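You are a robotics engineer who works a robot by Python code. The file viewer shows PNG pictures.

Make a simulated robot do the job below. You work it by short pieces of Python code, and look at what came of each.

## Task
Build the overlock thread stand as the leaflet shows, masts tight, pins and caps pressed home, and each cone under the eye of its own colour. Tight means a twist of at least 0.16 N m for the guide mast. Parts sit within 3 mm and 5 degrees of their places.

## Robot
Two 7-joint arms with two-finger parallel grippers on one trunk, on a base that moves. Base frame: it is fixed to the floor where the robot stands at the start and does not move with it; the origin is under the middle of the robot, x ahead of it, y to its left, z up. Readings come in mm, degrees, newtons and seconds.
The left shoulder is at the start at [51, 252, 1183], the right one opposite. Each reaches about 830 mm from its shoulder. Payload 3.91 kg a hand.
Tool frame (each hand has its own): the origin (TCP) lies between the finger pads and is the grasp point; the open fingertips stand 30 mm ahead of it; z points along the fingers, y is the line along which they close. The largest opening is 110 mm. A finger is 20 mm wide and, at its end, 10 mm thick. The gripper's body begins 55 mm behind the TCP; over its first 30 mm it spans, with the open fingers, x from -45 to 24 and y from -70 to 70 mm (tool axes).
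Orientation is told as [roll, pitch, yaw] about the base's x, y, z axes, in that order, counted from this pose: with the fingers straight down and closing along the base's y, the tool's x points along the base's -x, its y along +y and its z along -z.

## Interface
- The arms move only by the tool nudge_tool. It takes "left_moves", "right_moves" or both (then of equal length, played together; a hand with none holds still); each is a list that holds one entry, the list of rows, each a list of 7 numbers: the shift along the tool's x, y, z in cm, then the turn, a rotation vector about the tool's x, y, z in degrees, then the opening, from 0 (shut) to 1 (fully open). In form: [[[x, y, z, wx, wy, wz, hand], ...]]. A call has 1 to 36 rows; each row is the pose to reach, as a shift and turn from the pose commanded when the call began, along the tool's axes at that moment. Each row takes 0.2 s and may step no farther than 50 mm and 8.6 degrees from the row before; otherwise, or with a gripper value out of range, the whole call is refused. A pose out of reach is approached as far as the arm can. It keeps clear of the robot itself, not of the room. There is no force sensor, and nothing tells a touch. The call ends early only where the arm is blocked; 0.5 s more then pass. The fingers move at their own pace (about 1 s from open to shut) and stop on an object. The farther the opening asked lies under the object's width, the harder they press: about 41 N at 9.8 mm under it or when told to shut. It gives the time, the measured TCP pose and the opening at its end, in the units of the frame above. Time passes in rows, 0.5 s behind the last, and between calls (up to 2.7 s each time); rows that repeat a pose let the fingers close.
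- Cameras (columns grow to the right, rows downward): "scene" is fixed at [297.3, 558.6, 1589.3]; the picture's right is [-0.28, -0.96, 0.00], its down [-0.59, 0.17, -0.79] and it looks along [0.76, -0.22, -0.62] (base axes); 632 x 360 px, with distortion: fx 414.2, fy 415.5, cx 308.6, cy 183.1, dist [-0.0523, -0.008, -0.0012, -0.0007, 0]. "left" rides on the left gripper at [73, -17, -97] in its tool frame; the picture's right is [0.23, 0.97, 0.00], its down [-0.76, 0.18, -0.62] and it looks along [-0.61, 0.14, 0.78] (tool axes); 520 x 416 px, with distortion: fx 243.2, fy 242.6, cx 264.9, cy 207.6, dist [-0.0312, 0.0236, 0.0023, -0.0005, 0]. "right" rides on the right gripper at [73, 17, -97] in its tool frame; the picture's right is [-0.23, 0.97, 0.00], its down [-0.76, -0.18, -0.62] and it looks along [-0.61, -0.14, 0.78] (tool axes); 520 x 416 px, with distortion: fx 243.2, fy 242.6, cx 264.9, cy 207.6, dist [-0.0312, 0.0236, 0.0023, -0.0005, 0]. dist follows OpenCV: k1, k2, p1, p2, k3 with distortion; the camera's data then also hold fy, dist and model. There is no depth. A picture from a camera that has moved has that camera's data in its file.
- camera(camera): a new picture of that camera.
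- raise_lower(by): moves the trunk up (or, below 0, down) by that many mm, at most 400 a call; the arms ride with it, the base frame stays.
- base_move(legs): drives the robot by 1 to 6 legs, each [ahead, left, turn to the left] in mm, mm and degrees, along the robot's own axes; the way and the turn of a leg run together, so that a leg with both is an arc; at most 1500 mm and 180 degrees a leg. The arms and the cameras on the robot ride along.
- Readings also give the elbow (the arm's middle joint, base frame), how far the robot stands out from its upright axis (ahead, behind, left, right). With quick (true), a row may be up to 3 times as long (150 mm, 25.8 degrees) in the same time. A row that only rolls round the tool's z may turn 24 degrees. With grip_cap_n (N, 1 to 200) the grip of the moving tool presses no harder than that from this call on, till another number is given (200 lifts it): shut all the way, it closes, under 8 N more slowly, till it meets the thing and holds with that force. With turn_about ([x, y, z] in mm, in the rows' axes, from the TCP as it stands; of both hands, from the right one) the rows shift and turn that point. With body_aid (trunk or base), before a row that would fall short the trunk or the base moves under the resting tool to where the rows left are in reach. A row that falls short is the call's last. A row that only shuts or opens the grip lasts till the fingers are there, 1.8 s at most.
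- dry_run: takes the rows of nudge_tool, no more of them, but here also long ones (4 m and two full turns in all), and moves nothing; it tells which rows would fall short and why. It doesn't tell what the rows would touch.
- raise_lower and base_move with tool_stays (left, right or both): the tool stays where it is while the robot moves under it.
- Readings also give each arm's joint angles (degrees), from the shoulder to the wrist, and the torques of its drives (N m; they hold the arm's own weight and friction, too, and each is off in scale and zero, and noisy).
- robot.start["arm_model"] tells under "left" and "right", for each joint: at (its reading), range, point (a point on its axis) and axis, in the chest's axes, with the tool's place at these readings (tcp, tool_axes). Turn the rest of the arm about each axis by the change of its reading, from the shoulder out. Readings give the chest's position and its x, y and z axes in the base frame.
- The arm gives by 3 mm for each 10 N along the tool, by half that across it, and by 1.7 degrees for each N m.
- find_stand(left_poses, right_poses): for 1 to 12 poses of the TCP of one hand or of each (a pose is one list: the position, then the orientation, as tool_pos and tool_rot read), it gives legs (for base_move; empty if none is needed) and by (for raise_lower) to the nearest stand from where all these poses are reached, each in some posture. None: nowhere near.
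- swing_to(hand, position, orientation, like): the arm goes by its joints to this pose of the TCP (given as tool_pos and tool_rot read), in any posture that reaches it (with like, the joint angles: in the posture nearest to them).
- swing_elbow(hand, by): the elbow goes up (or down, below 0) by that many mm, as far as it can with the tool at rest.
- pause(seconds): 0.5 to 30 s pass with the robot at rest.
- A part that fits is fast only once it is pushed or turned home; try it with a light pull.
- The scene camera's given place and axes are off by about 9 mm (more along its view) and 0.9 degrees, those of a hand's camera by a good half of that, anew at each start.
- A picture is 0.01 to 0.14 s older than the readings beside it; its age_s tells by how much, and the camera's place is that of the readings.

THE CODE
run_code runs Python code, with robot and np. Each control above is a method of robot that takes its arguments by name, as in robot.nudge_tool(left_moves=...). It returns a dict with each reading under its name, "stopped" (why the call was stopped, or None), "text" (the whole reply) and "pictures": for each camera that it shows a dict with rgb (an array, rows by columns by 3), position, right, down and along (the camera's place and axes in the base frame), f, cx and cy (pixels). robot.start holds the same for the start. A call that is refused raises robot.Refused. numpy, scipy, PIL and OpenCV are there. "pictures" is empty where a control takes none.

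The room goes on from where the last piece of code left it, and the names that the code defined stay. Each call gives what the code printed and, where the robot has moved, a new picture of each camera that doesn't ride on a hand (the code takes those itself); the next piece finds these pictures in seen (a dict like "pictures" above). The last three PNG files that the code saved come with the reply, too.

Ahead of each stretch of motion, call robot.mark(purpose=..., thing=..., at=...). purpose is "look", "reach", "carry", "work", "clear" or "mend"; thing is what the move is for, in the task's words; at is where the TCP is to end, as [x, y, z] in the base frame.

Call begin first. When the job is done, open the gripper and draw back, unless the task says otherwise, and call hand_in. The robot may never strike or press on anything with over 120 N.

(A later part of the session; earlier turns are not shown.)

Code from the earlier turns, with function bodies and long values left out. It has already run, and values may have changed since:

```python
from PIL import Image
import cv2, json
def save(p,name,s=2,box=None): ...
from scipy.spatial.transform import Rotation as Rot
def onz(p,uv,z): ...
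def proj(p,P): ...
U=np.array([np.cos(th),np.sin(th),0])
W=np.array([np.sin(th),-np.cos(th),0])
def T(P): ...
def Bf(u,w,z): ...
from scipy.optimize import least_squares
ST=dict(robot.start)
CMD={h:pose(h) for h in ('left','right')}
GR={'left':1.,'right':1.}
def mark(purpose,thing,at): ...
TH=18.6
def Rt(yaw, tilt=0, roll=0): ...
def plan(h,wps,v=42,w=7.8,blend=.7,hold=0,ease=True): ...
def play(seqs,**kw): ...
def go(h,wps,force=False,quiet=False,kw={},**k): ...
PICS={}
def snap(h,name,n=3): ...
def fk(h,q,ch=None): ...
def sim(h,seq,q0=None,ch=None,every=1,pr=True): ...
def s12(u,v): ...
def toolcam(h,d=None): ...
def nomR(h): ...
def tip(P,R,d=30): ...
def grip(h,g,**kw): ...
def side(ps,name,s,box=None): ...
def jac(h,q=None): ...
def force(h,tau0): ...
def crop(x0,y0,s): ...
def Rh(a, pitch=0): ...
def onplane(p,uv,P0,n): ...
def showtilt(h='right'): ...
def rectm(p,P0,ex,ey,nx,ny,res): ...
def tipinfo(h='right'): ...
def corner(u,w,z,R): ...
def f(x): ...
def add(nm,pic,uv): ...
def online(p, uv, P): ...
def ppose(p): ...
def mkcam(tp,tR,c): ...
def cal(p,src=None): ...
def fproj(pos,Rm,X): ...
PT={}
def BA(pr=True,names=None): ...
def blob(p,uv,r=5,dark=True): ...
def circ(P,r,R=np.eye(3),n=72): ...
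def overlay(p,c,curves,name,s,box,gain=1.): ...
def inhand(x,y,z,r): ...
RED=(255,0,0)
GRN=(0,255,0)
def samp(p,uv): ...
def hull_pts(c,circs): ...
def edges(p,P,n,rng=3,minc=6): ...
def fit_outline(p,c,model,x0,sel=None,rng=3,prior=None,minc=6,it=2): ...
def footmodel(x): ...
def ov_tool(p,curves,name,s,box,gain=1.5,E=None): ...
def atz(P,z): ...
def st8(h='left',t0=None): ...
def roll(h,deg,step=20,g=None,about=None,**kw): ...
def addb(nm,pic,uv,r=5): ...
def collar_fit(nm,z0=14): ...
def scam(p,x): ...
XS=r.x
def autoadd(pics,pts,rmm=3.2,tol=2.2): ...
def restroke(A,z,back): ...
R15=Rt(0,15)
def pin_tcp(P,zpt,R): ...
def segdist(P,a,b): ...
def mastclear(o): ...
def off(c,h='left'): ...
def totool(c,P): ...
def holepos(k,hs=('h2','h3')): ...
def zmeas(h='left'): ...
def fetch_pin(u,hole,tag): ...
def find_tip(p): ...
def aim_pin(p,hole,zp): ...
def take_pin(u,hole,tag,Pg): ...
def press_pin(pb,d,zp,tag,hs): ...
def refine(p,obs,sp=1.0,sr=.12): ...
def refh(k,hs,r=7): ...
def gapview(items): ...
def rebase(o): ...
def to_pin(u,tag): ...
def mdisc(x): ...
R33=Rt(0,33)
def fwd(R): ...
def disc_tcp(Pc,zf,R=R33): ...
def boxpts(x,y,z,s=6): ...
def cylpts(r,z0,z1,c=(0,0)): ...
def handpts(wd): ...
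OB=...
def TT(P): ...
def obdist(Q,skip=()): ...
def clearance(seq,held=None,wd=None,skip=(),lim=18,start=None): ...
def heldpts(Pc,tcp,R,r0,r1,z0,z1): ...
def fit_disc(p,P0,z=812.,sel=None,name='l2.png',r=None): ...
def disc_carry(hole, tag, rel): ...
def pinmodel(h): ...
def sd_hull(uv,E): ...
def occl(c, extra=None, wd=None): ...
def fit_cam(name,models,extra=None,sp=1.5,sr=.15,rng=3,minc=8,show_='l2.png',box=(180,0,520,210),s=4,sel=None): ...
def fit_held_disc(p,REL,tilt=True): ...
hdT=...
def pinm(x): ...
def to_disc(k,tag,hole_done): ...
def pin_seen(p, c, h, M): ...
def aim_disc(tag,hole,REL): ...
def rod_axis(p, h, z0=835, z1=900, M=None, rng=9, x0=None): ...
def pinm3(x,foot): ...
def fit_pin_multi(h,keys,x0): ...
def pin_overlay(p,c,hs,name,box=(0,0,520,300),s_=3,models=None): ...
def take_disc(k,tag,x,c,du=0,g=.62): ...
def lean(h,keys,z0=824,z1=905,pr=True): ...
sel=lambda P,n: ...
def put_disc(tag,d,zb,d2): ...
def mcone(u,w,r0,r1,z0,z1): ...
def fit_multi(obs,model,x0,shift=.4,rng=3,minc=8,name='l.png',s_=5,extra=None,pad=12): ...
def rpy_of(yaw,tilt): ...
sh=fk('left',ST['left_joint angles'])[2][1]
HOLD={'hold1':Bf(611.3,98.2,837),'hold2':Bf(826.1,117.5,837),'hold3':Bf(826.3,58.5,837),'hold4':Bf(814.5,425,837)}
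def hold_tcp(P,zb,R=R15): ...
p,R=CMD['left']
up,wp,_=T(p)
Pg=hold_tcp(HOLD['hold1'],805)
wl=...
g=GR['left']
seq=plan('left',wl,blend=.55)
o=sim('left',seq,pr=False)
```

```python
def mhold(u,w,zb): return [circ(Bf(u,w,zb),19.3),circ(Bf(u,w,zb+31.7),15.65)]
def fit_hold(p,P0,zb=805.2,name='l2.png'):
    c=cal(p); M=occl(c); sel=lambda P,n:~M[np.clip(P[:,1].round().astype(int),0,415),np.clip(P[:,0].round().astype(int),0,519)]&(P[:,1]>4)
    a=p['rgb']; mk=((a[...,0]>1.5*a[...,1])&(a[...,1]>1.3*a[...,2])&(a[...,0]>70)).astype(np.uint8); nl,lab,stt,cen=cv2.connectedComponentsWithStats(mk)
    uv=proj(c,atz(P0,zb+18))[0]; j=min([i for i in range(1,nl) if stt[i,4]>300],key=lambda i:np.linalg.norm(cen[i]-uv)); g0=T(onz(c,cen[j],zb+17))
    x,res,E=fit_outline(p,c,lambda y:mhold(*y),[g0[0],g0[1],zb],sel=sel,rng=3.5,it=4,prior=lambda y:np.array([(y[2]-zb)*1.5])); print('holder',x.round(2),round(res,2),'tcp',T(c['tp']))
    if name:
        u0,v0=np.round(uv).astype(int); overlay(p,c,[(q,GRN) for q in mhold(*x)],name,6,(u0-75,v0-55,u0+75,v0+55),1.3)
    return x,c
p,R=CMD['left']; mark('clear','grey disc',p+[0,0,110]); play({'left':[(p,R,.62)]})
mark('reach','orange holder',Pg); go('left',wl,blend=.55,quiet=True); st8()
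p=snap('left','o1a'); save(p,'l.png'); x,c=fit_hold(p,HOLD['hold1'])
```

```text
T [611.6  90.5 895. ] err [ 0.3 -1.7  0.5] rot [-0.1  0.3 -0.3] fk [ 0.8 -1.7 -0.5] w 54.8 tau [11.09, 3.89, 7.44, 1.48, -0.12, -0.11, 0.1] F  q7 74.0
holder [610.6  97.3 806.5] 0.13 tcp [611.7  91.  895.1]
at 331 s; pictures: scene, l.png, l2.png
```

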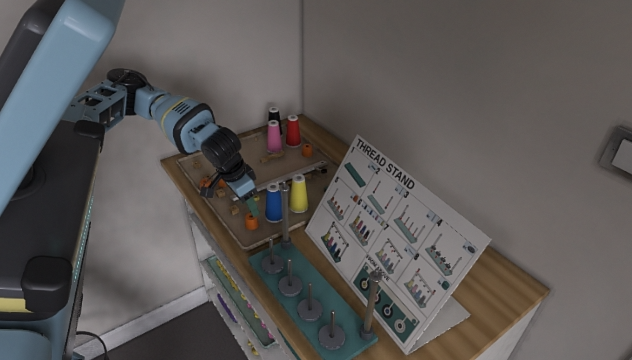

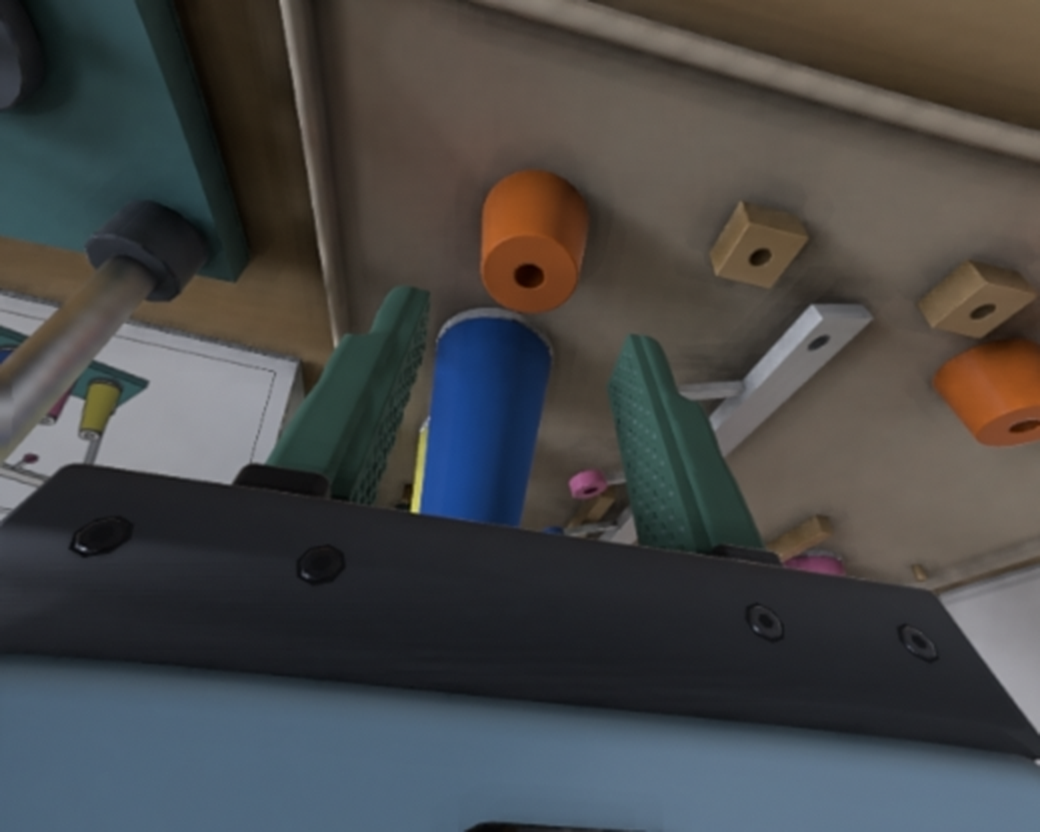

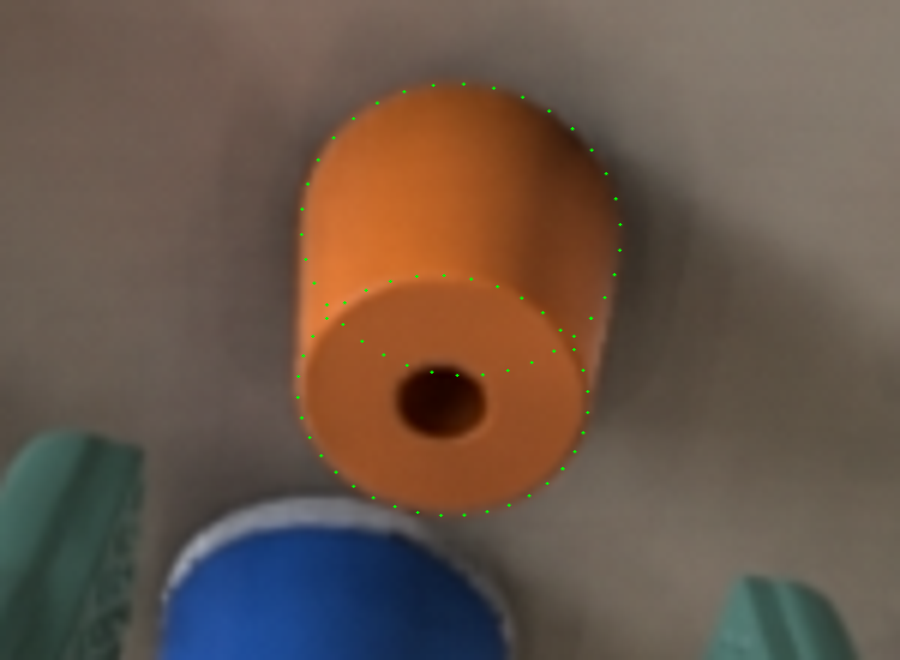

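```python
def fit_held(p,REL,prof,sel=None,pri=(.15,.1)):
    # prof: [(height above the bottom centre, radius)]; REL: bottom centre in the tool frame
    c=cal(p); C0=c['tp']+c['tR']@REL; M=occl(c)
    def fr(x): return C0+x[0]*U+x[1]*W+[0,0,x[2]], Rot.from_rotvec(x[3]*U+x[4]*W,degrees=True).as_matrix()
    def m(x):
        C,R=fr(x); return [circ(C+h*R[:,2],r,R) for h,r in prof]
    sl=lambda P,n:~M[np.clip(P[:,1].round().astype(int),0,415),np.clip(P[:,0].round().astype(int),0,519)]&(P[:,1]>4)&(sel(P,n) if sel else True)
    x,res,E=fit_outline(p,c,m,np.zeros(5),sel=sl,prior=lambda y:np.r_[y[:3]*pri[0],y[3:]*pri[1]],minc=6,it=3)
    C,R=fr(x); print('held',x.round(2),round(res,2),len(E)); return c['tR'].T@(C-c['tp']),c['tR'].T@R[:,2],m(x)
HP=[(0,19.3),(31.7,15.65)]
def take_hold(k,tag,R=R15):
    p=snap('left',tag+'b'); x,c=fit_hold(p,HOLD[k],name=None); HOLD[k]=Bf(x[0],x[1],837)
    Pg=hold_tcp(HOLD[k],805.3,R); o=off(c)
    mark('reach','orange holder',Pg); t0=np.array(ST['left_joint torques'])
    go('left',[(Pg+o,R,.45,15)],quiet=True); st8(t0=t0)
    p=snap('left',tag+'d'); x,c=fit_hold(p,HOLD[k],name=None); rel=Bf(*x)-c['tp']; r=np.array([rel@R[:,1],rel@fwd(R),rel[2]]); print('holder-tcp',r)
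    assert abs(r[0])<4 and 2<r[1]<10 and -48<r[2]<-41, 'not at the grasp'
    REL=c['tR'].T@rel; REL[1]=0
    play({'left':[(*CMD['left'],.2)]},grip_cap_n=30); print('width',ST['left_width']); assert 30<ST['left_width']<37
    p=snap('left',tag+'e'); r_,n,mm=fit_held(p,REL,HP); print('REL floor',REL,'held',r_,n)
    overlay(p,cal(p),[(q,GRN) for q in mm],'l3.png',6,(200,95,330,215),1.3); OB.pop(k,None); return REL,r_
RELf,RELh=take_hold('hold1','o1')
```

```text
holder [610.6  97.3 806.5] 0.12 tcp [611.7  91.  895.1]
T [608.8  93.3 848.5] err [-1.4  0.8 -0.7] rot [ 0.   0.2 -0.3] fk [-0.8  0.2 -1. ] w 50.0 tau [11.26, 5.46, 7.25, 2.55, -0.13, -0.07, 0.1] F [ 0.4 -0.8  1.8] q7 75.6
holder [610.3  96.7 804.1] 0.49 tcp [608.7  93.5 848.6]
holder-tcp [  1.6   3.2 -44.5]
width 33.3
held [ 0.   1.1  1.8 -1.2  0.6] 0.12 154
REL floor [ 8.3  0.  43.8] held [ 6.8 -0.  42.4] [-0.2 -0.  -1. ]
at 334 s; pictures: scene, l3.png
```

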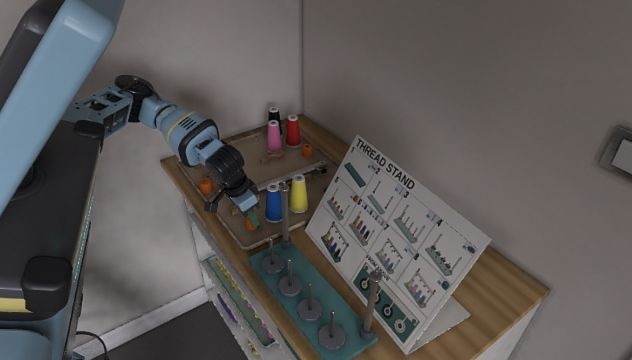

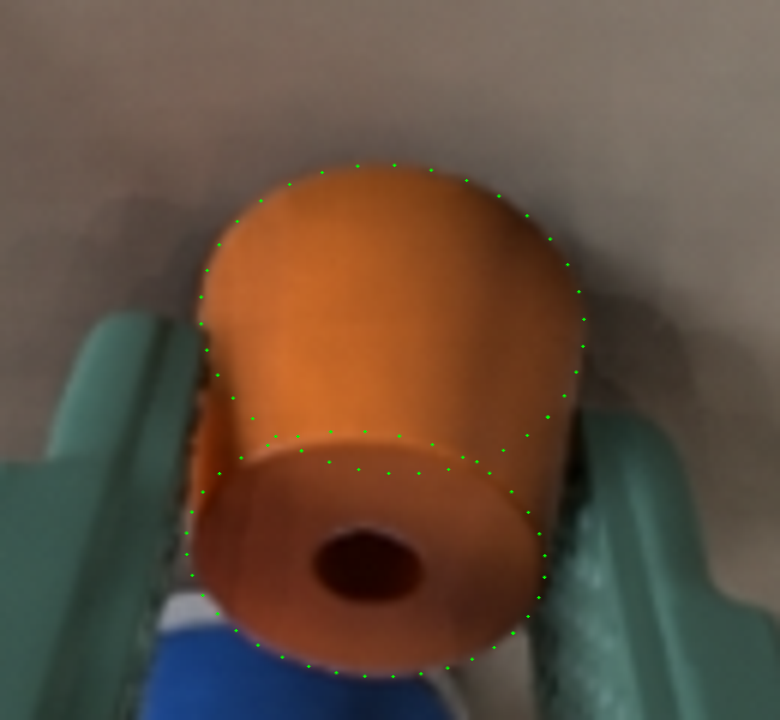

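```python
def carry_front(hole,REL,prof,gap,R=R15,first=None,sk=()):
    p,_=CMD['left']; rel=R@REL; u0,w0,_=T(p)
    Ph=atz(PT[hole]+1.0*W,912.4+gap)-rel; uh,wh,zh=T(Ph); zt=max(zh,912.4+26-rel[2])
    wl=first(p,zt) if first else [(p+[0,0,40],R,None,22)]
    wl+=[(Bf(540,wh+4,zt+2),R)]
    if uh<420: wl+=[(Bf(480,wh-2,zt+2),R),(Ph+40*U+[0,0,2],R)]
    else: wl+=[(Bf(485,wh,zt+2),R)]
    wl+=[(Ph,R,None,25)]
    hd=heldpts(p+rel,p,R,prof[0][1],prof[-1][1],p[2]+rel[2],p[2]+rel[2]+prof[-1][0])
    seq=plan('left',wl,blend=.6); clearance(seq,held=hd,wd=ST['left_width'],skip=sk); o=sim('left',seq,pr=False); print('mast',round(mastclear(o)),'elbow u',round(max(T(x[2][3])[0] for x in o)),'q4',round(max(x[0][3] for x in o)),'e',round(max(x[1] for x in o),1))
    return wl,Ph
REL=.5*(RELf+RELh)
wl,Ph=carry_front('h1',REL,HP,33,first=lambda p,zt:[(p+[0,0,45],R15,None,24),(Bf(590,78,zt-25),R15)])
mark('carry','orange holder',atz(Ph,869)); go('left',wl,blend=.6,quiet=True); st8()
p=snap('left','o1f'); save(p,'l.png')
```

```text
near: {}
mast 156 elbow u 884 q4 131 e 0.0
T [204.1  64.5 989.6] err [-0.5  1.6  0.6] rot [ 0.   0.2 -0.3] fk [-0.4  0.9 -0.6] w 33.3 tau [20.22, 0.23, 8.1, 1.91, -0.24, 0.01, 0.1] F  q7 94.8
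at 337 s; pictures: scene, l.png
```

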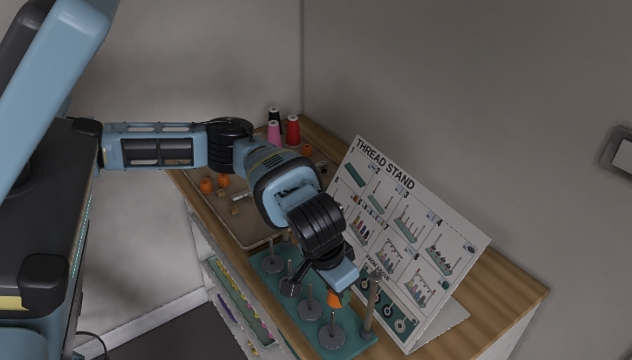

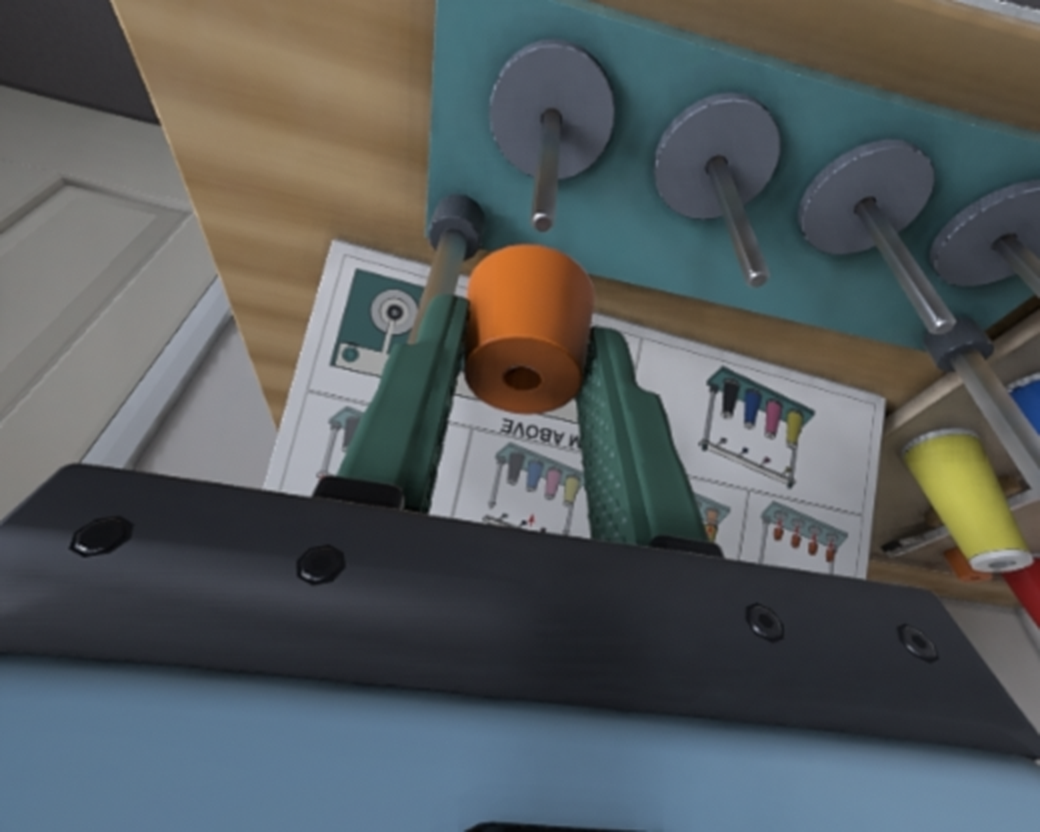

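```python
def pin_top(p,c,h,M,z0=838):
    # foot from the disc's outline, top from the rod's outline
    u,w,_=T(PT[h]); sel=lambda P,n:~M[np.clip(P[:,1].round().astype(int),0,415),np.clip(P[:,0].round().astype(int),0,519)]&(P[:,1]>4)&(P[:,0]<515)
    md=lambda y:[circ(Bf(y[0],y[1],824.8),27.8),circ(Bf(y[0],y[1],818.0),27.8)]
    f,res,E=fit_outline(p,c,md,[u,w+1],sel=sel,rng=3,it=3)
    def mp(y):
        A=Bf(f[0],f[1],817.4);B=Bf(y[0],y[1],912.4);a=(B-A)/np.linalg.norm(B-A); return [circ(A+a*12,4),circ(B-1.5*a,4),circ(B-.4*a,3.5),circ(B,2.5)]
    best=None
    for du,dw in [(0,0),(2,0),(-2,0),(0,2),(0,-2)]:
        uvb=proj(c,Bf(f[0],f[1],850))[0]
        t,r2,E=fit_outline(p,c,mp,[f[0]+du,f[1]+dw],sel=lambda P,n:sel(P,n)&(P[:,1]>uvb[1]),rng=2,it=3)
        if best is None or r2<best[1]: best=(t,r2)
    t=best[0]; print(h,'disc',f.round(2),round(res,2),'top',t.round(2),round(best[1],2)); return f,t,[md(f),mp(t)]
def aim_hold(tag,hole,REL,prof=HP,box=(215,10,325,215),s_=6):
    p=snap('left',tag); c=cal(p); r_,n_,mm=fit_held(p,REL,prof); C=c['tp']+c['tR']@r_
    M=occl(c,(np.concatenate(mm)-c['tp'])@c['tR']); f,t,ms=pin_top(p,c,hole,M)
    print('REL',r_,'bottom',T(C),'tcp',T(c['tp'])); pin_overlay(p,c,None,'l.png',box,s_,ms+[mm])
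    return Bf(*t,0)-atz(C,0),Bf(*f,0)-Bf(*t,0),C[2],r_
d,d2,zb,r_=aim_hold('o1f','h1',REL); print(T(d)-T([0,0,0]),T(d2)-T([0,0,0]))
p=PICS['o1f'];c=cal(p);M=occl(c)
for h in ('h2','h3'): pin_top(p,c,h,M)
```

```text
held [-0.1  0.9  0.2 -1.3 -0.4] 0.13 158
h1 disc [204.7  65.3] 0.26 top [204.6  63.2] 0.35
REL [ 6.6 -0.1 43.1] bottom [203.9  69.4 946.1] tcp [204.2  64.8 989.5]
[ 0.7 -6.2  0. ] [0.  2.1 0. ]
h2 disc [285.2  65.9] 0.14 top [285.8  65.6] 0.35
h3 disc [365.3  66.1] 0.25 top [358.2  62.8] 0.23
at 337 s; pictures: l.png
```

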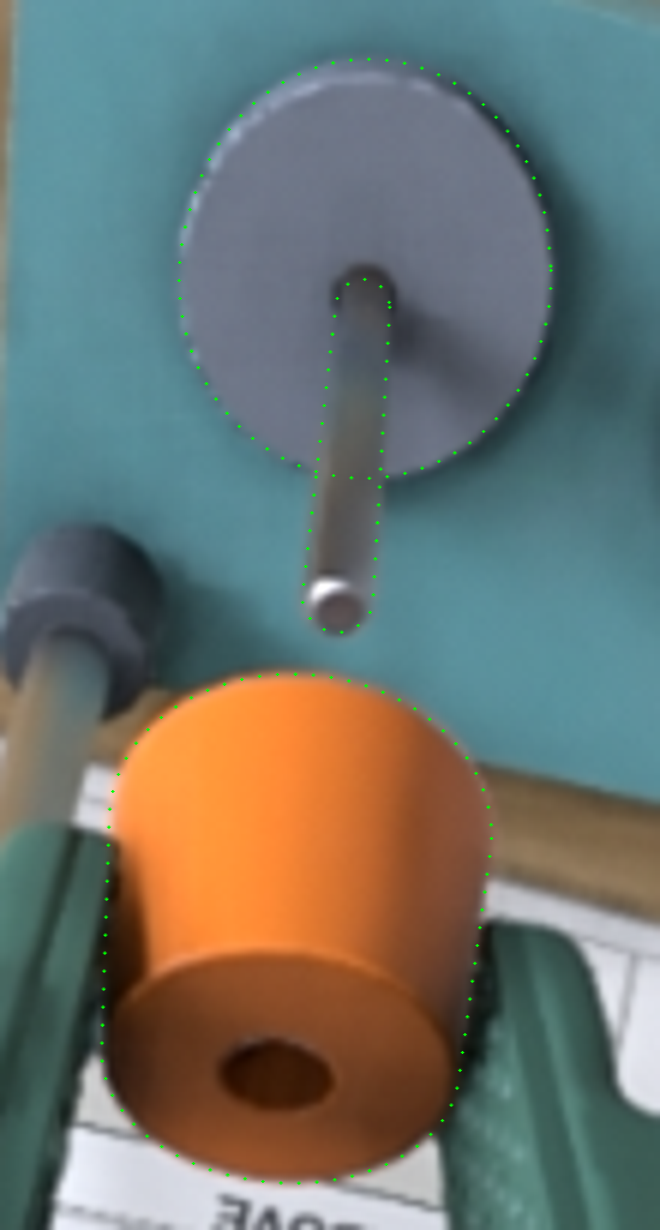

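```python
pin_overlay(p,c,None,'l2.png',(310,30,520,200),6,[pinm([285.2,65.9,285.2,65.9]),pinm([365.3,66.1,365.3,66.1])])
def put_hold(tag,d,d2,zb,r_,R=R15):
    Pi=CMD['left'][0]+d; z0=CMD['left'][0][2]; e0=zmeas()-z0; zseat=z0-(zb-825.4)
    mark('carry','orange holder',atz(Pi+d2,zseat)); t0=np.array(ST['left_joint torques'])
    go('left',[(atz(Pi,z0-(zb-921)),R,None,10),(atz(Pi,z0-(zb-904)),R,None,4.5)],blend=0,quiet=True); st8(t0=t0)
    p=snap('left',tag+'g'); save(p,'l3.png',5,(200,30,340,215)); e1=zmeas()-CMD['left'][0][2]; F=force('left',t0)
    r2,n_,mm=fit_held(p,r_,HP); print('e',round(e0,1),round(e1,1),'moved in hand',r2-r_)
    assert e1-e0<3.2 and F[2]>-8 and np.linalg.norm(r2-r_)<2.5, 'not on the pin'
    zc=zseat+.5*(e0-e1)-.3; Pi=Pi+d2
    go('left',[(atz(Pi,z0-(zb-890)),R,None,12),(atz(Pi,zc+13),R,None,22),(atz(Pi,zc),R,None,9)],blend=.3,quiet=True); st8(t0=t0)
    p=snap('left',tag+'h'); pin_overlay(p,cal(p),['h1','h2','h3','h4'],'l.png')
put_hold('o1',.6*U-5.6*W,2.2*W,zb,r_)
```

```text
T [206.3  58.2 946.7] err [ 1.2  0.9 -0.2] rot [ 0.   0.2 -0.3] fk [ 0.6  1.2 -1.1] w 33.3 tau [19.57, -0.18, 7.72, 1.88, -0.29, -0.12, 0.18] F [ 0.4  0.1 -0.8] q7 96.5
held [ 0.  -0.1  0.5 -2.4  0.8] 0.13 151
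e 0.1 -0.5 moved in hand [-0.   0.  -0.5]
T [205.2  60.5 869. ] err [0.1 1.  0.7] rot [-0.1  0.3 -0.3] fk [-0.1  0.4 -0.3] w 33.3 tau [18.68, -1.82, 7.26, 2.35, -0.12, 0.06, 0.1] F [-0.7 -1.2 -1.7] q7 95.5
at 341 s; pictures: scene, l2.png, l3.png, l.png
```

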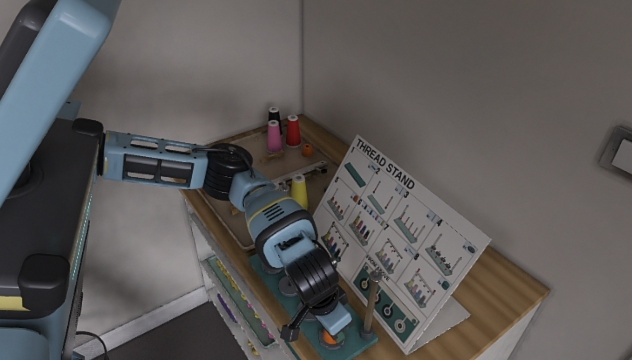

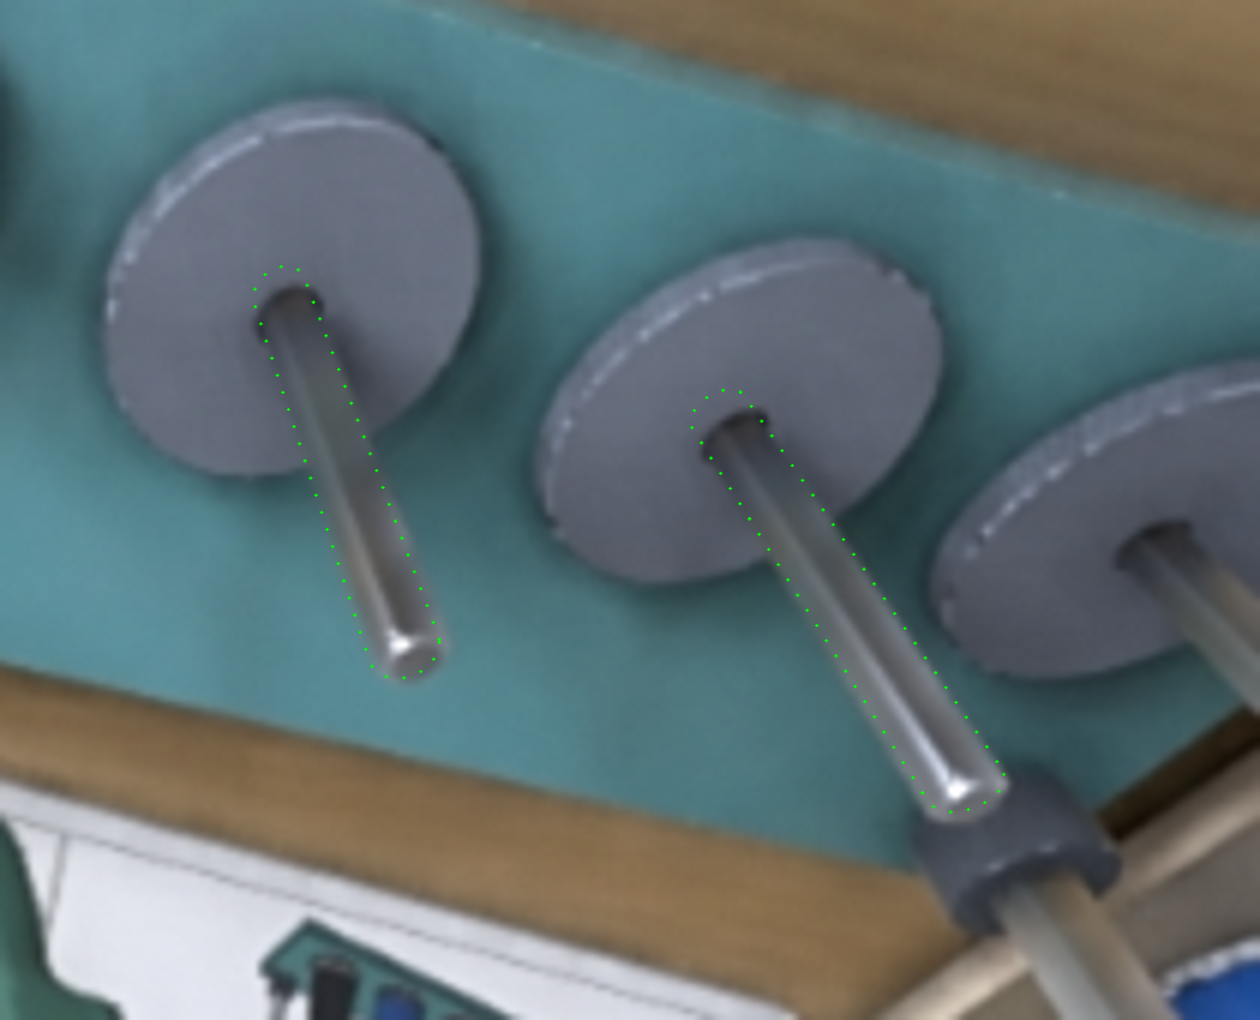

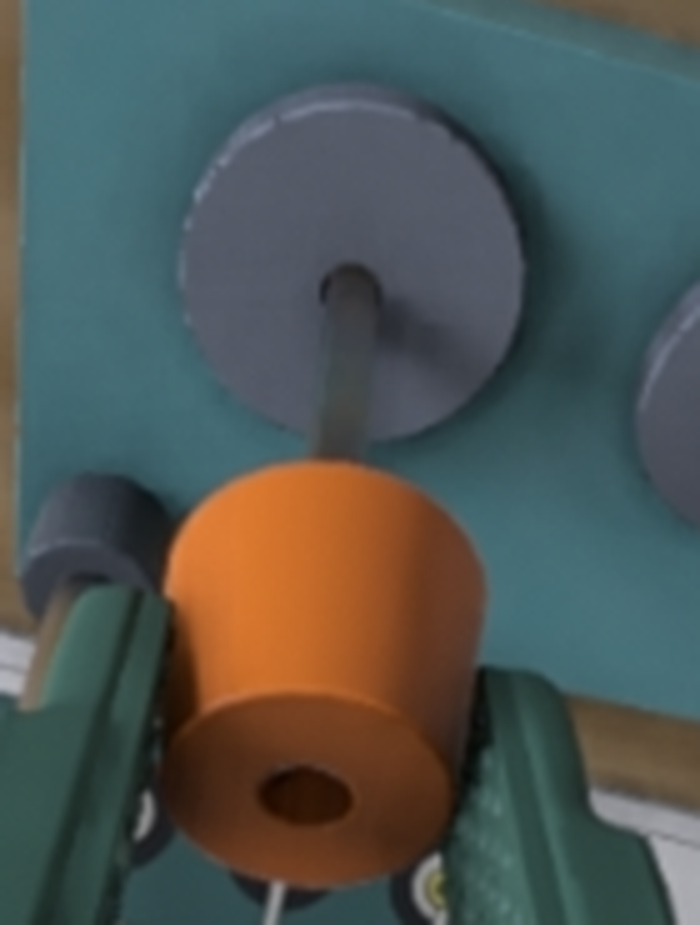

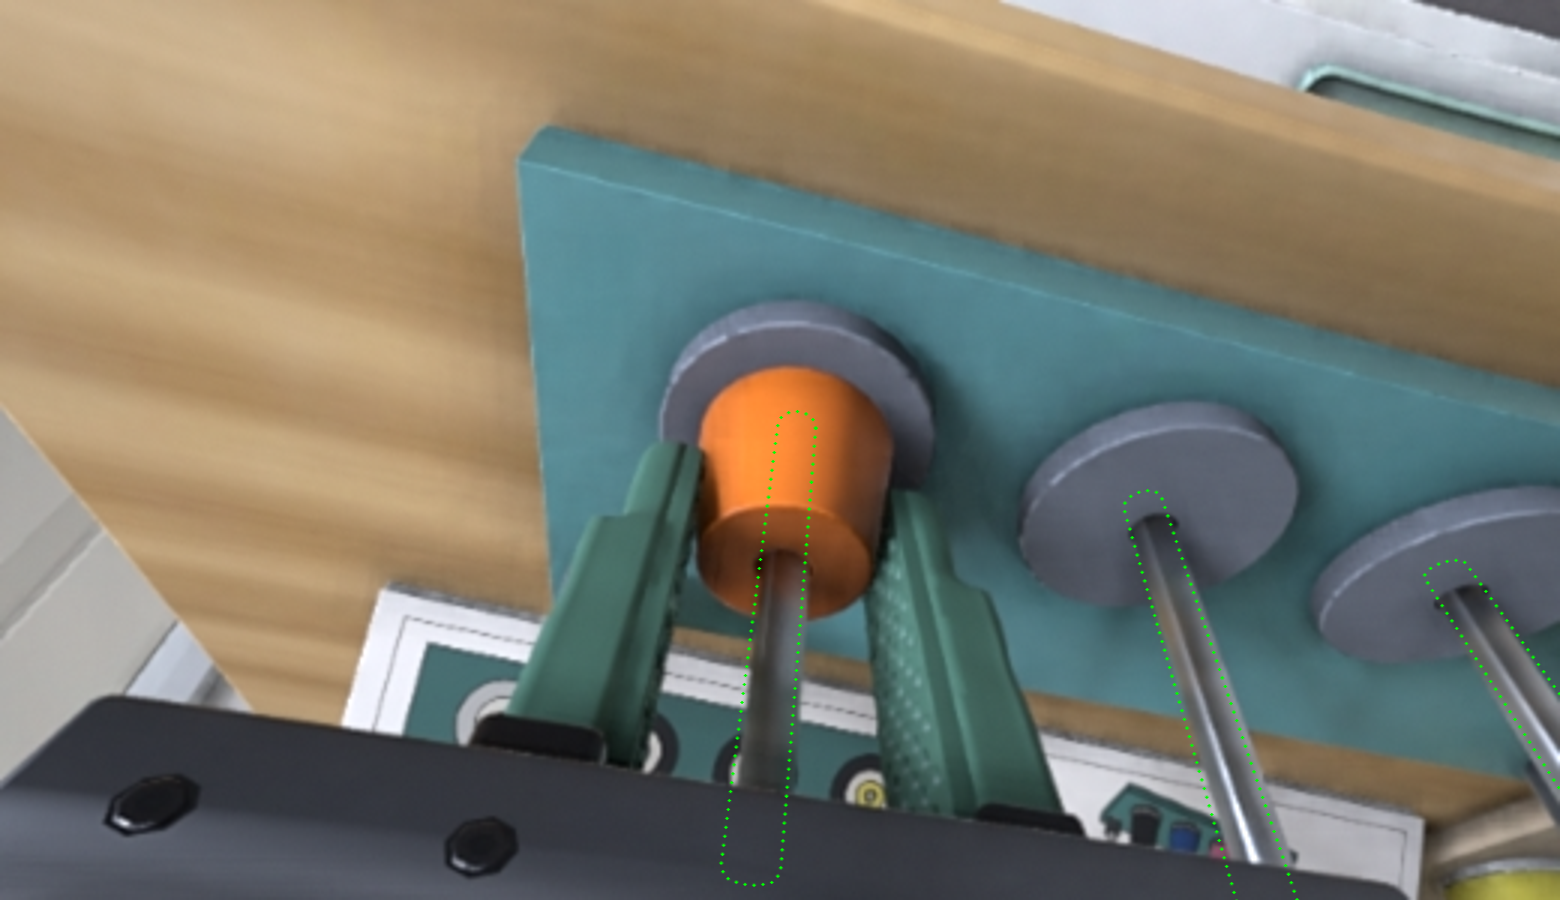

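```python
def to_hold(k,tag,hole_done,R=R15):
    p,R0=CMD['left']; up,wp,_=T(p); Pg=hold_tcp(HOLD[k],805.3,R); ug,wg,_=T(Pg)
    OB['H'+hole_done]=(*T(PT[hole_done])[:2],19.5,16,825,857.5)
    wl=[(p+[0,0,28],R15,.47,24),(Bf(up+2,wp-4,945),R15,.47,40),(Bf(up+40,54,970),R15),(Bf(max(500,up+90),58,970),R15),(Bf(.5*ug+280,.5*wg+30,955),R,.5),(Pg+[0,0,75]-14*U-3*W,R,.5),(Pg+[0,0,45],R,.5,25)]
    g=GR['left']; GR['left']=.47; seq=plan('left',wl,blend=.55); GR['left']=g
    clearance(seq+[(Pg,R,.45)],start=(p,R0,.47),skip=('plate',)); o=sim('left',seq,pr=False); print('mast',round(mastclear(o)),'elbow u',round(max(T(x[2][3])[0] for x in o)),'q4',round(max(x[0][3] for x in o)))
    return wl,Pg
wl,Pg=to_hold('hold2','o2','h1')
```

```text
near: {'fing-hold2': (5.3, 20), 'fing-pin1': (6.5, 3), 'fing-Hh1': (7.6, 0), 'fing-blk2': (11.4, 20), 'fing-Dh1': (14.3, 0), 'fing-blk1': (14.4, 20), 'body-pin1': (15.1, 0), 'body-pin2': (16.4, 0), 'fing-pin2': (17.4, 3)}
mast 129 elbow u 948 q4 132
at 341 s; pictures: none, as the robot has not moved
```

```python
def to_hold(k,tag,hole_done,R=R15):
    p,R0=CMD['left']; up,wp,_=T(p); Pg=hold_tcp(HOLD[k],805.3,R); ug,wg,_=T(Pg)
    OB['H'+hole_done]=(*T(PT[hole_done])[:2],19.5,16,825,857.5)
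    wl=[(p+[0,0,28],R15,.47,24),(Bf(up,wp-5,958),R15,.47,38),(Bf(up+40,53,977),R15),(Bf(max(500,up+90),58,974),R15),(Bf(.5*ug+280,.5*wg+30,955),R,.5),(Pg+[0,0,75]-14*U-3*W,R,.5),(Pg+[0,0,45],R,.5,25)]
    g=GR['left']; GR['left']=.47; seq=plan('left',wl,blend=.55); GR['left']=g
    clearance(seq+[(Pg,R,.45)],start=(p,R0,.47),skip=('plate',)); o=sim('left',seq,pr=False); print('mast',round(mastclear(o)),'elbow u',round(max(T(x[2][3])[0] for x in o)),'q4',round(max(x[0][3] for x in o)))
    return wl,Pg
wl,Pg=to_hold('hold2','o2','h1')
p,R=CMD['left']; mark('clear','orange holder',p+[0,0,100]); play({'left':[(p,R,.47)]})
mark('reach','orange holder',Pg); go('left',wl,blend=.55,quiet=True); st8()
p=snap('left','o2a'); save(p,'l.png'); x,c=fit_hold(p,HOLD['hold2'])
```

```text
near: {'fing-hold2': (5.3, 20), 'fing-Hh1': (7.6, 0), 'fing-blk2': (11.4, 20), 'fing-pin1': (13.0, 3), 'fing-Dh1': (14.3, 0), 'fing-blk1': (14.4, 20), 'body-pin1': (15.1, 0), 'body-pin2': (16.5, 0)}
mast 129 elbow u 948 q4 132
T [826.9 111.5 892.8] err [ 0.8 -0.  -2. ] rot [ 0.1  0.3 -0.1] fk [ 0.8  1.2 -1.4] w 55.4 tau [5.56, 8.64, 7.93, 0.48, -0.12, 0.02, 0.15] F  q7 35.1
holder [826.  117.3 805.4] 0.24 tcp [826.8 112.1 893.2]
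at 346 s; pictures: scene, l.png, l2.png
```

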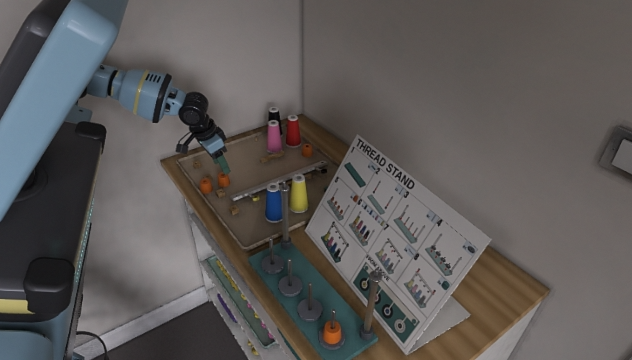

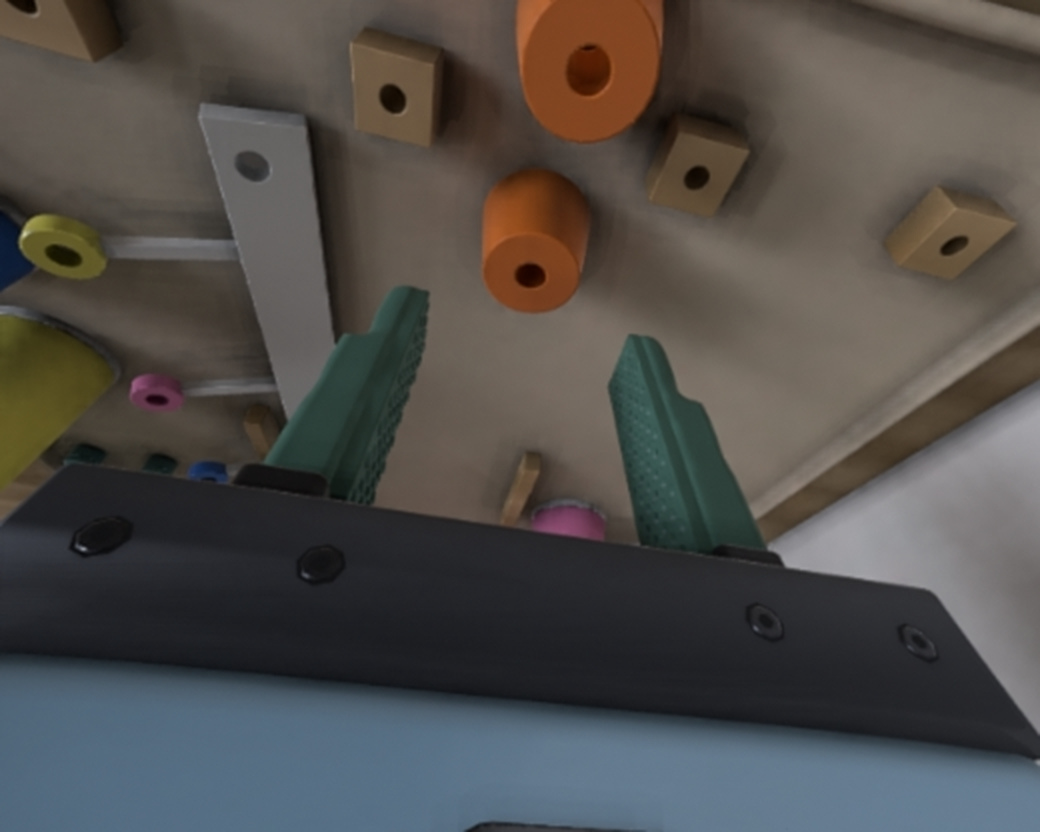

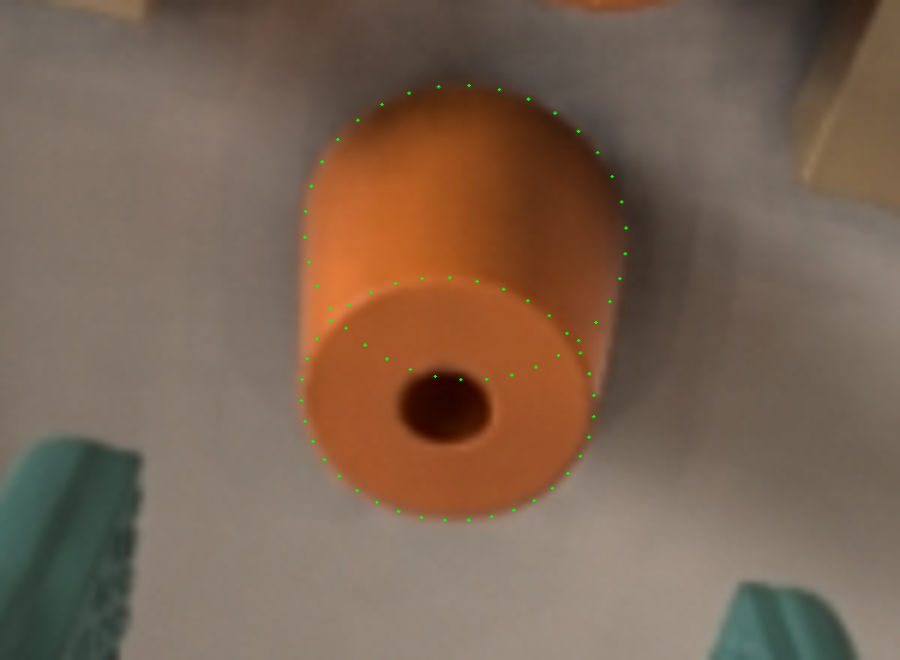

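```python
RELf,RELh=take_hold('hold2','o2'); REL=RELh+[0,0,.5]
fst=lambda p,zt:[(p+[0,0,40],R15,None,24),(Bf(T(p)[0]-70,T(p)[1]*.7+20,945),R15),(Bf(640,75,zt-4),R15)]
wl,Ph=carry_front('h2',REL,HP,33,first=fst)
mark('carry','orange holder',atz(Ph,869)); go('left',wl,blend=.6,quiet=True); st8()
d,d2,zb,r_=aim_hold('o2f','h2',REL); print(T(d)-T([0,0,0]),T(d2)-T([0,0,0]))
```

```text
holder [826.  117.2 805.4] 0.24 tcp [826.8 112.1 893.2]
T [826.1 112.2 850.6] err [ 0.8  1.6 -0.8] rot [ 0.1  0.2 -0.2] fk [ 0.2  2.2 -1.1] w 49.6 tau [6.03, 9.9, 7.62, 0.59, -0.14, 0.17, 0.18] F [ 0.2 -0.1  1.6] q7 37.6
holder [826.4 118.4 805.5] 0.12 tcp [826.  112.9 850.5]
holder-tcp [  0.4   5.5 -45.1]
width 33.7
held [-0.2 -0.2 -0.   1.8 -0.6] 0.12 155
REL floor [ 6.2  0.  45. ] held [ 6.4 -0.2 45. ] [-0.3  0.  -1. ]
near: {'fing-blk2': (15.0, 0)}
mast 148 elbow u 946 q4 133 e 0.0
T [286.8  63.2 989.8] err [ 2.1  2.  -1.2] rot [ 0.1  0.2 -0.1] fk [ 2.3  2.1 -0.1] w 33.7 tau [18.77, 0.67, 8.16, 1.67, -0.19, -0.04, 0.12] F  q7 97.9
held [-0.2 -0.1  1.1 -1.9 -0.5] 0.13 154
h2 disc [284.6  65.3] 0.14 top [285.7  64.4] 0.26
REL [ 6.1 -0.4 44.4] bottom [286.2  68.7 945.4] tcp [286.8  63.3 989.8]
[-0.5 -4.3  0. ] [-1.1  1.   0. ]
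at 352 s; pictures: scene, l3.png, l.png
```

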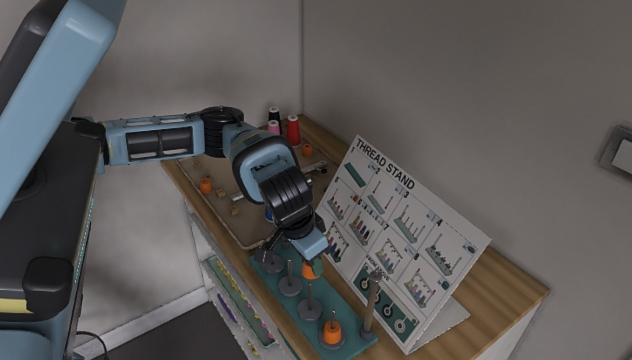

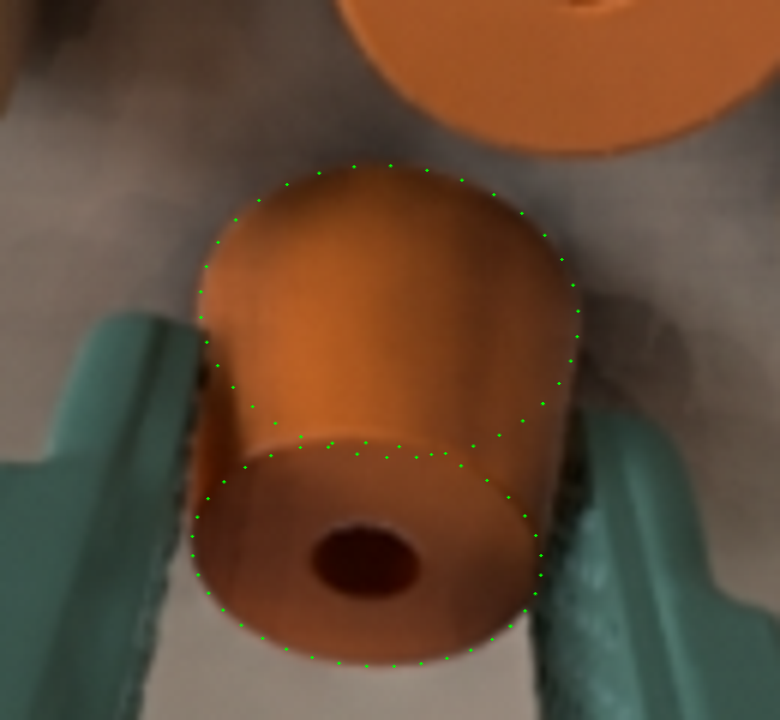

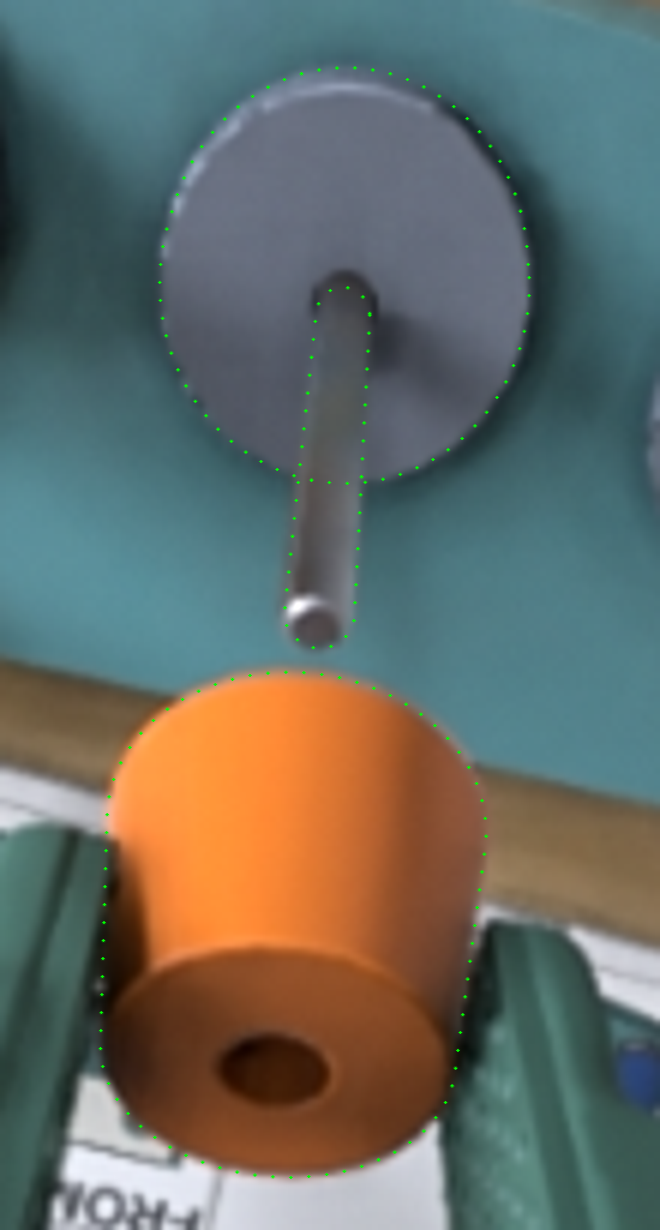

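```python
put_hold('o2',d+.5*W,d2,zb,r_)
```

```text
T [284.3  59.7 948.9] err [ 0.1  2.3 -0.7] rot [ 0.1  0.2 -0.1] fk [0.9 0.8 0.3] w 33.7 tau [18.89, -0.2, 7.6, 1.93, -0.19, -0.09, 0.22] F [ 0.  -0.4  0.1] q7 99.0
held [ 0.  -0.1  0.1 -1.9 -0.5] 0.14 157
e -0.7 -0.3 moved in hand [ 0.1  0.  -0.1]
T [284.2  59.6 871.1] err [1.  1.3 0.6] rot [ 0.1  0.2 -0.2] fk [1.1 0.3 2.2] w 33.4 tau [17.23, -0.52, 7.75, 2.82, -0.06, 0.16, 0.16] F [-1.2 -1.1 -1.6] q7 98.7
at 355 s; pictures: scene, l3.png, l.png
```

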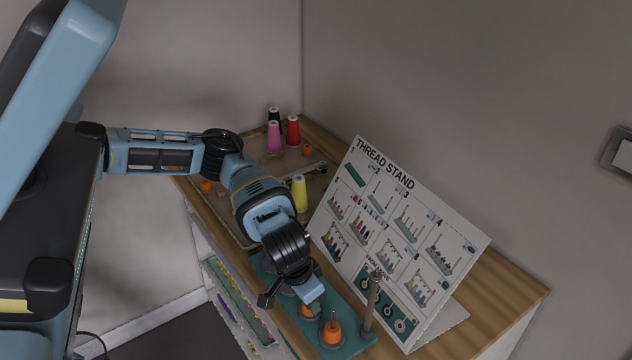

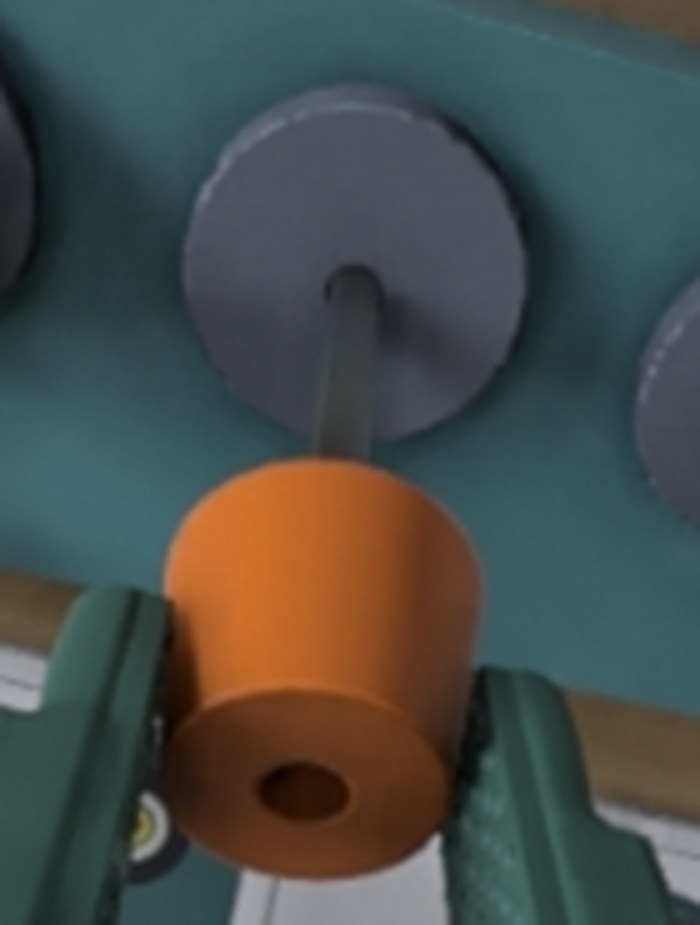

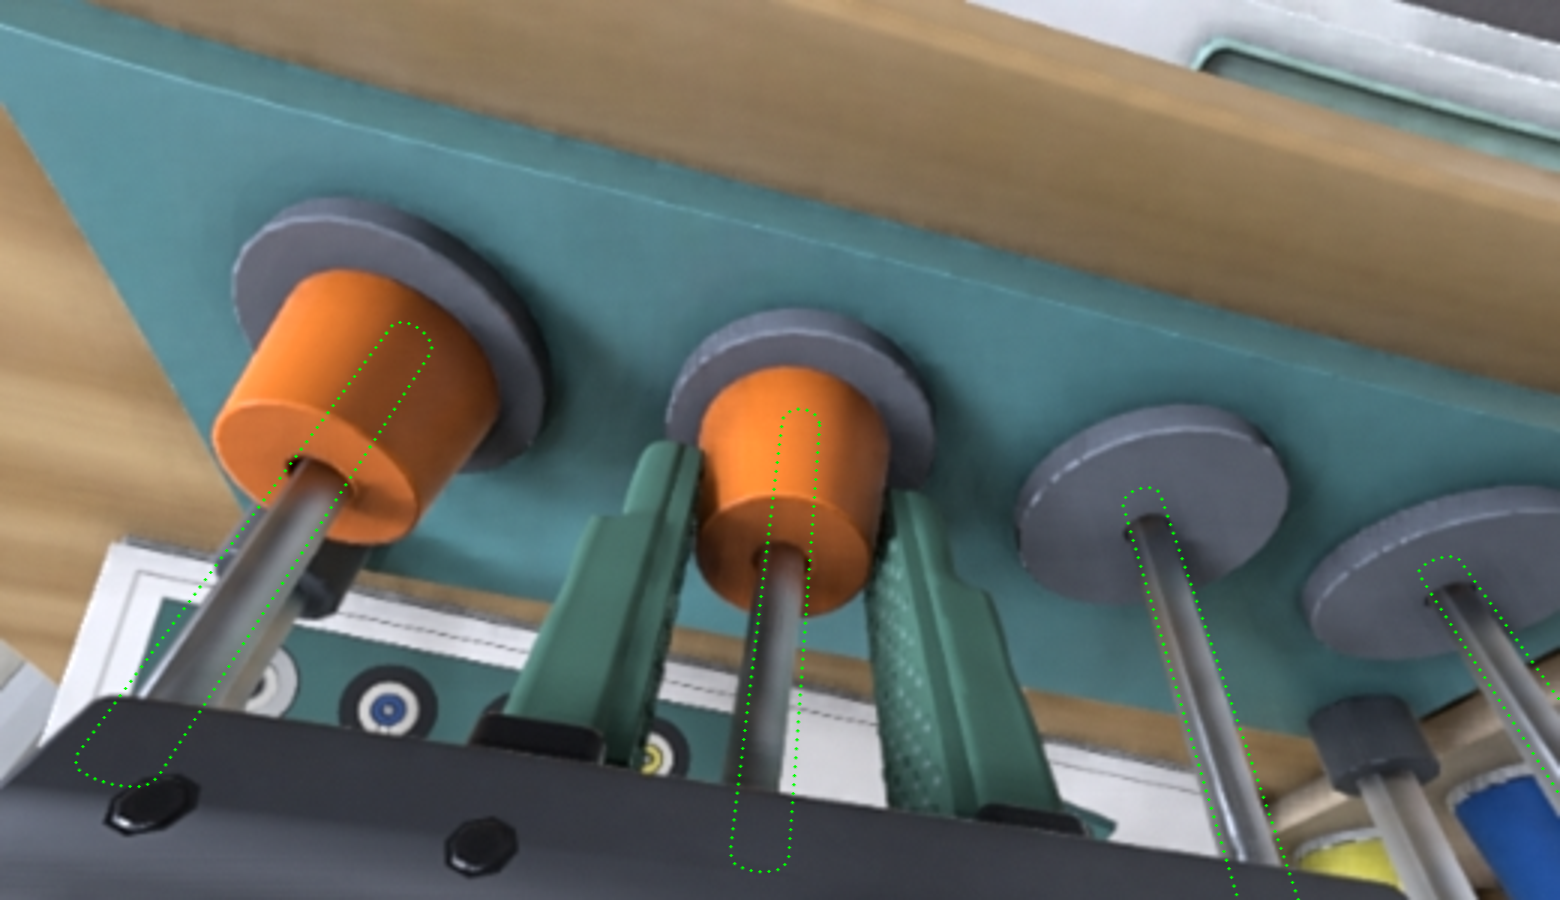

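```python
wl,Pg=to_hold('hold3','o3','h2')
p,R=CMD['left']; mark('clear','orange holder',p+[0,0,100]); play({'left':[(p,R,.47)]})
mark('reach','orange holder',Pg); go('left',wl,blend=.55,quiet=True); st8()
p=snap('left','o3a'); x,c=fit_hold(p,HOLD['hold3'])
Pg=hold_tcp(Bf(x[0],x[1],0),805.3); H=handpts(49.5)['fing']; H=H[H[:,2]>29]@R15.T+Pg
overlay(p,c,[(np.repeat(atz(q,822)[None],2,0),RED) for q in H],'l.png',4,(120,0,420,240),1.3)
```

```text
near: {'fing-blk2': (1.4, 18), 'fing-blk1': (4.5, 18), 'fing-hold3': (5.7, 18), 'fing-Hh2': (7.1, 0), 'fing-pin2': (14.9, 3), 'fing-Dh2': (16.5, 0), 'body-pin2': (17.6, 0)}
mast 117 elbow u 956 q4 136
T [826.5  53.  893. ] err [ 0.2  0.5 -1.8] rot [-0.1  0.3  0.3] fk [-0.9 -0.9 -2.1] w 55.3 tau [2.78, 7.14, 7.32, 0.97, -0.12, 0.01, 0.1] F  q7 39.6
holder [826.5  58.4 806.1] 0.13 tcp [826.2  52.8 892.9]
at 360 s; pictures: scene, l2.png, l.png
```

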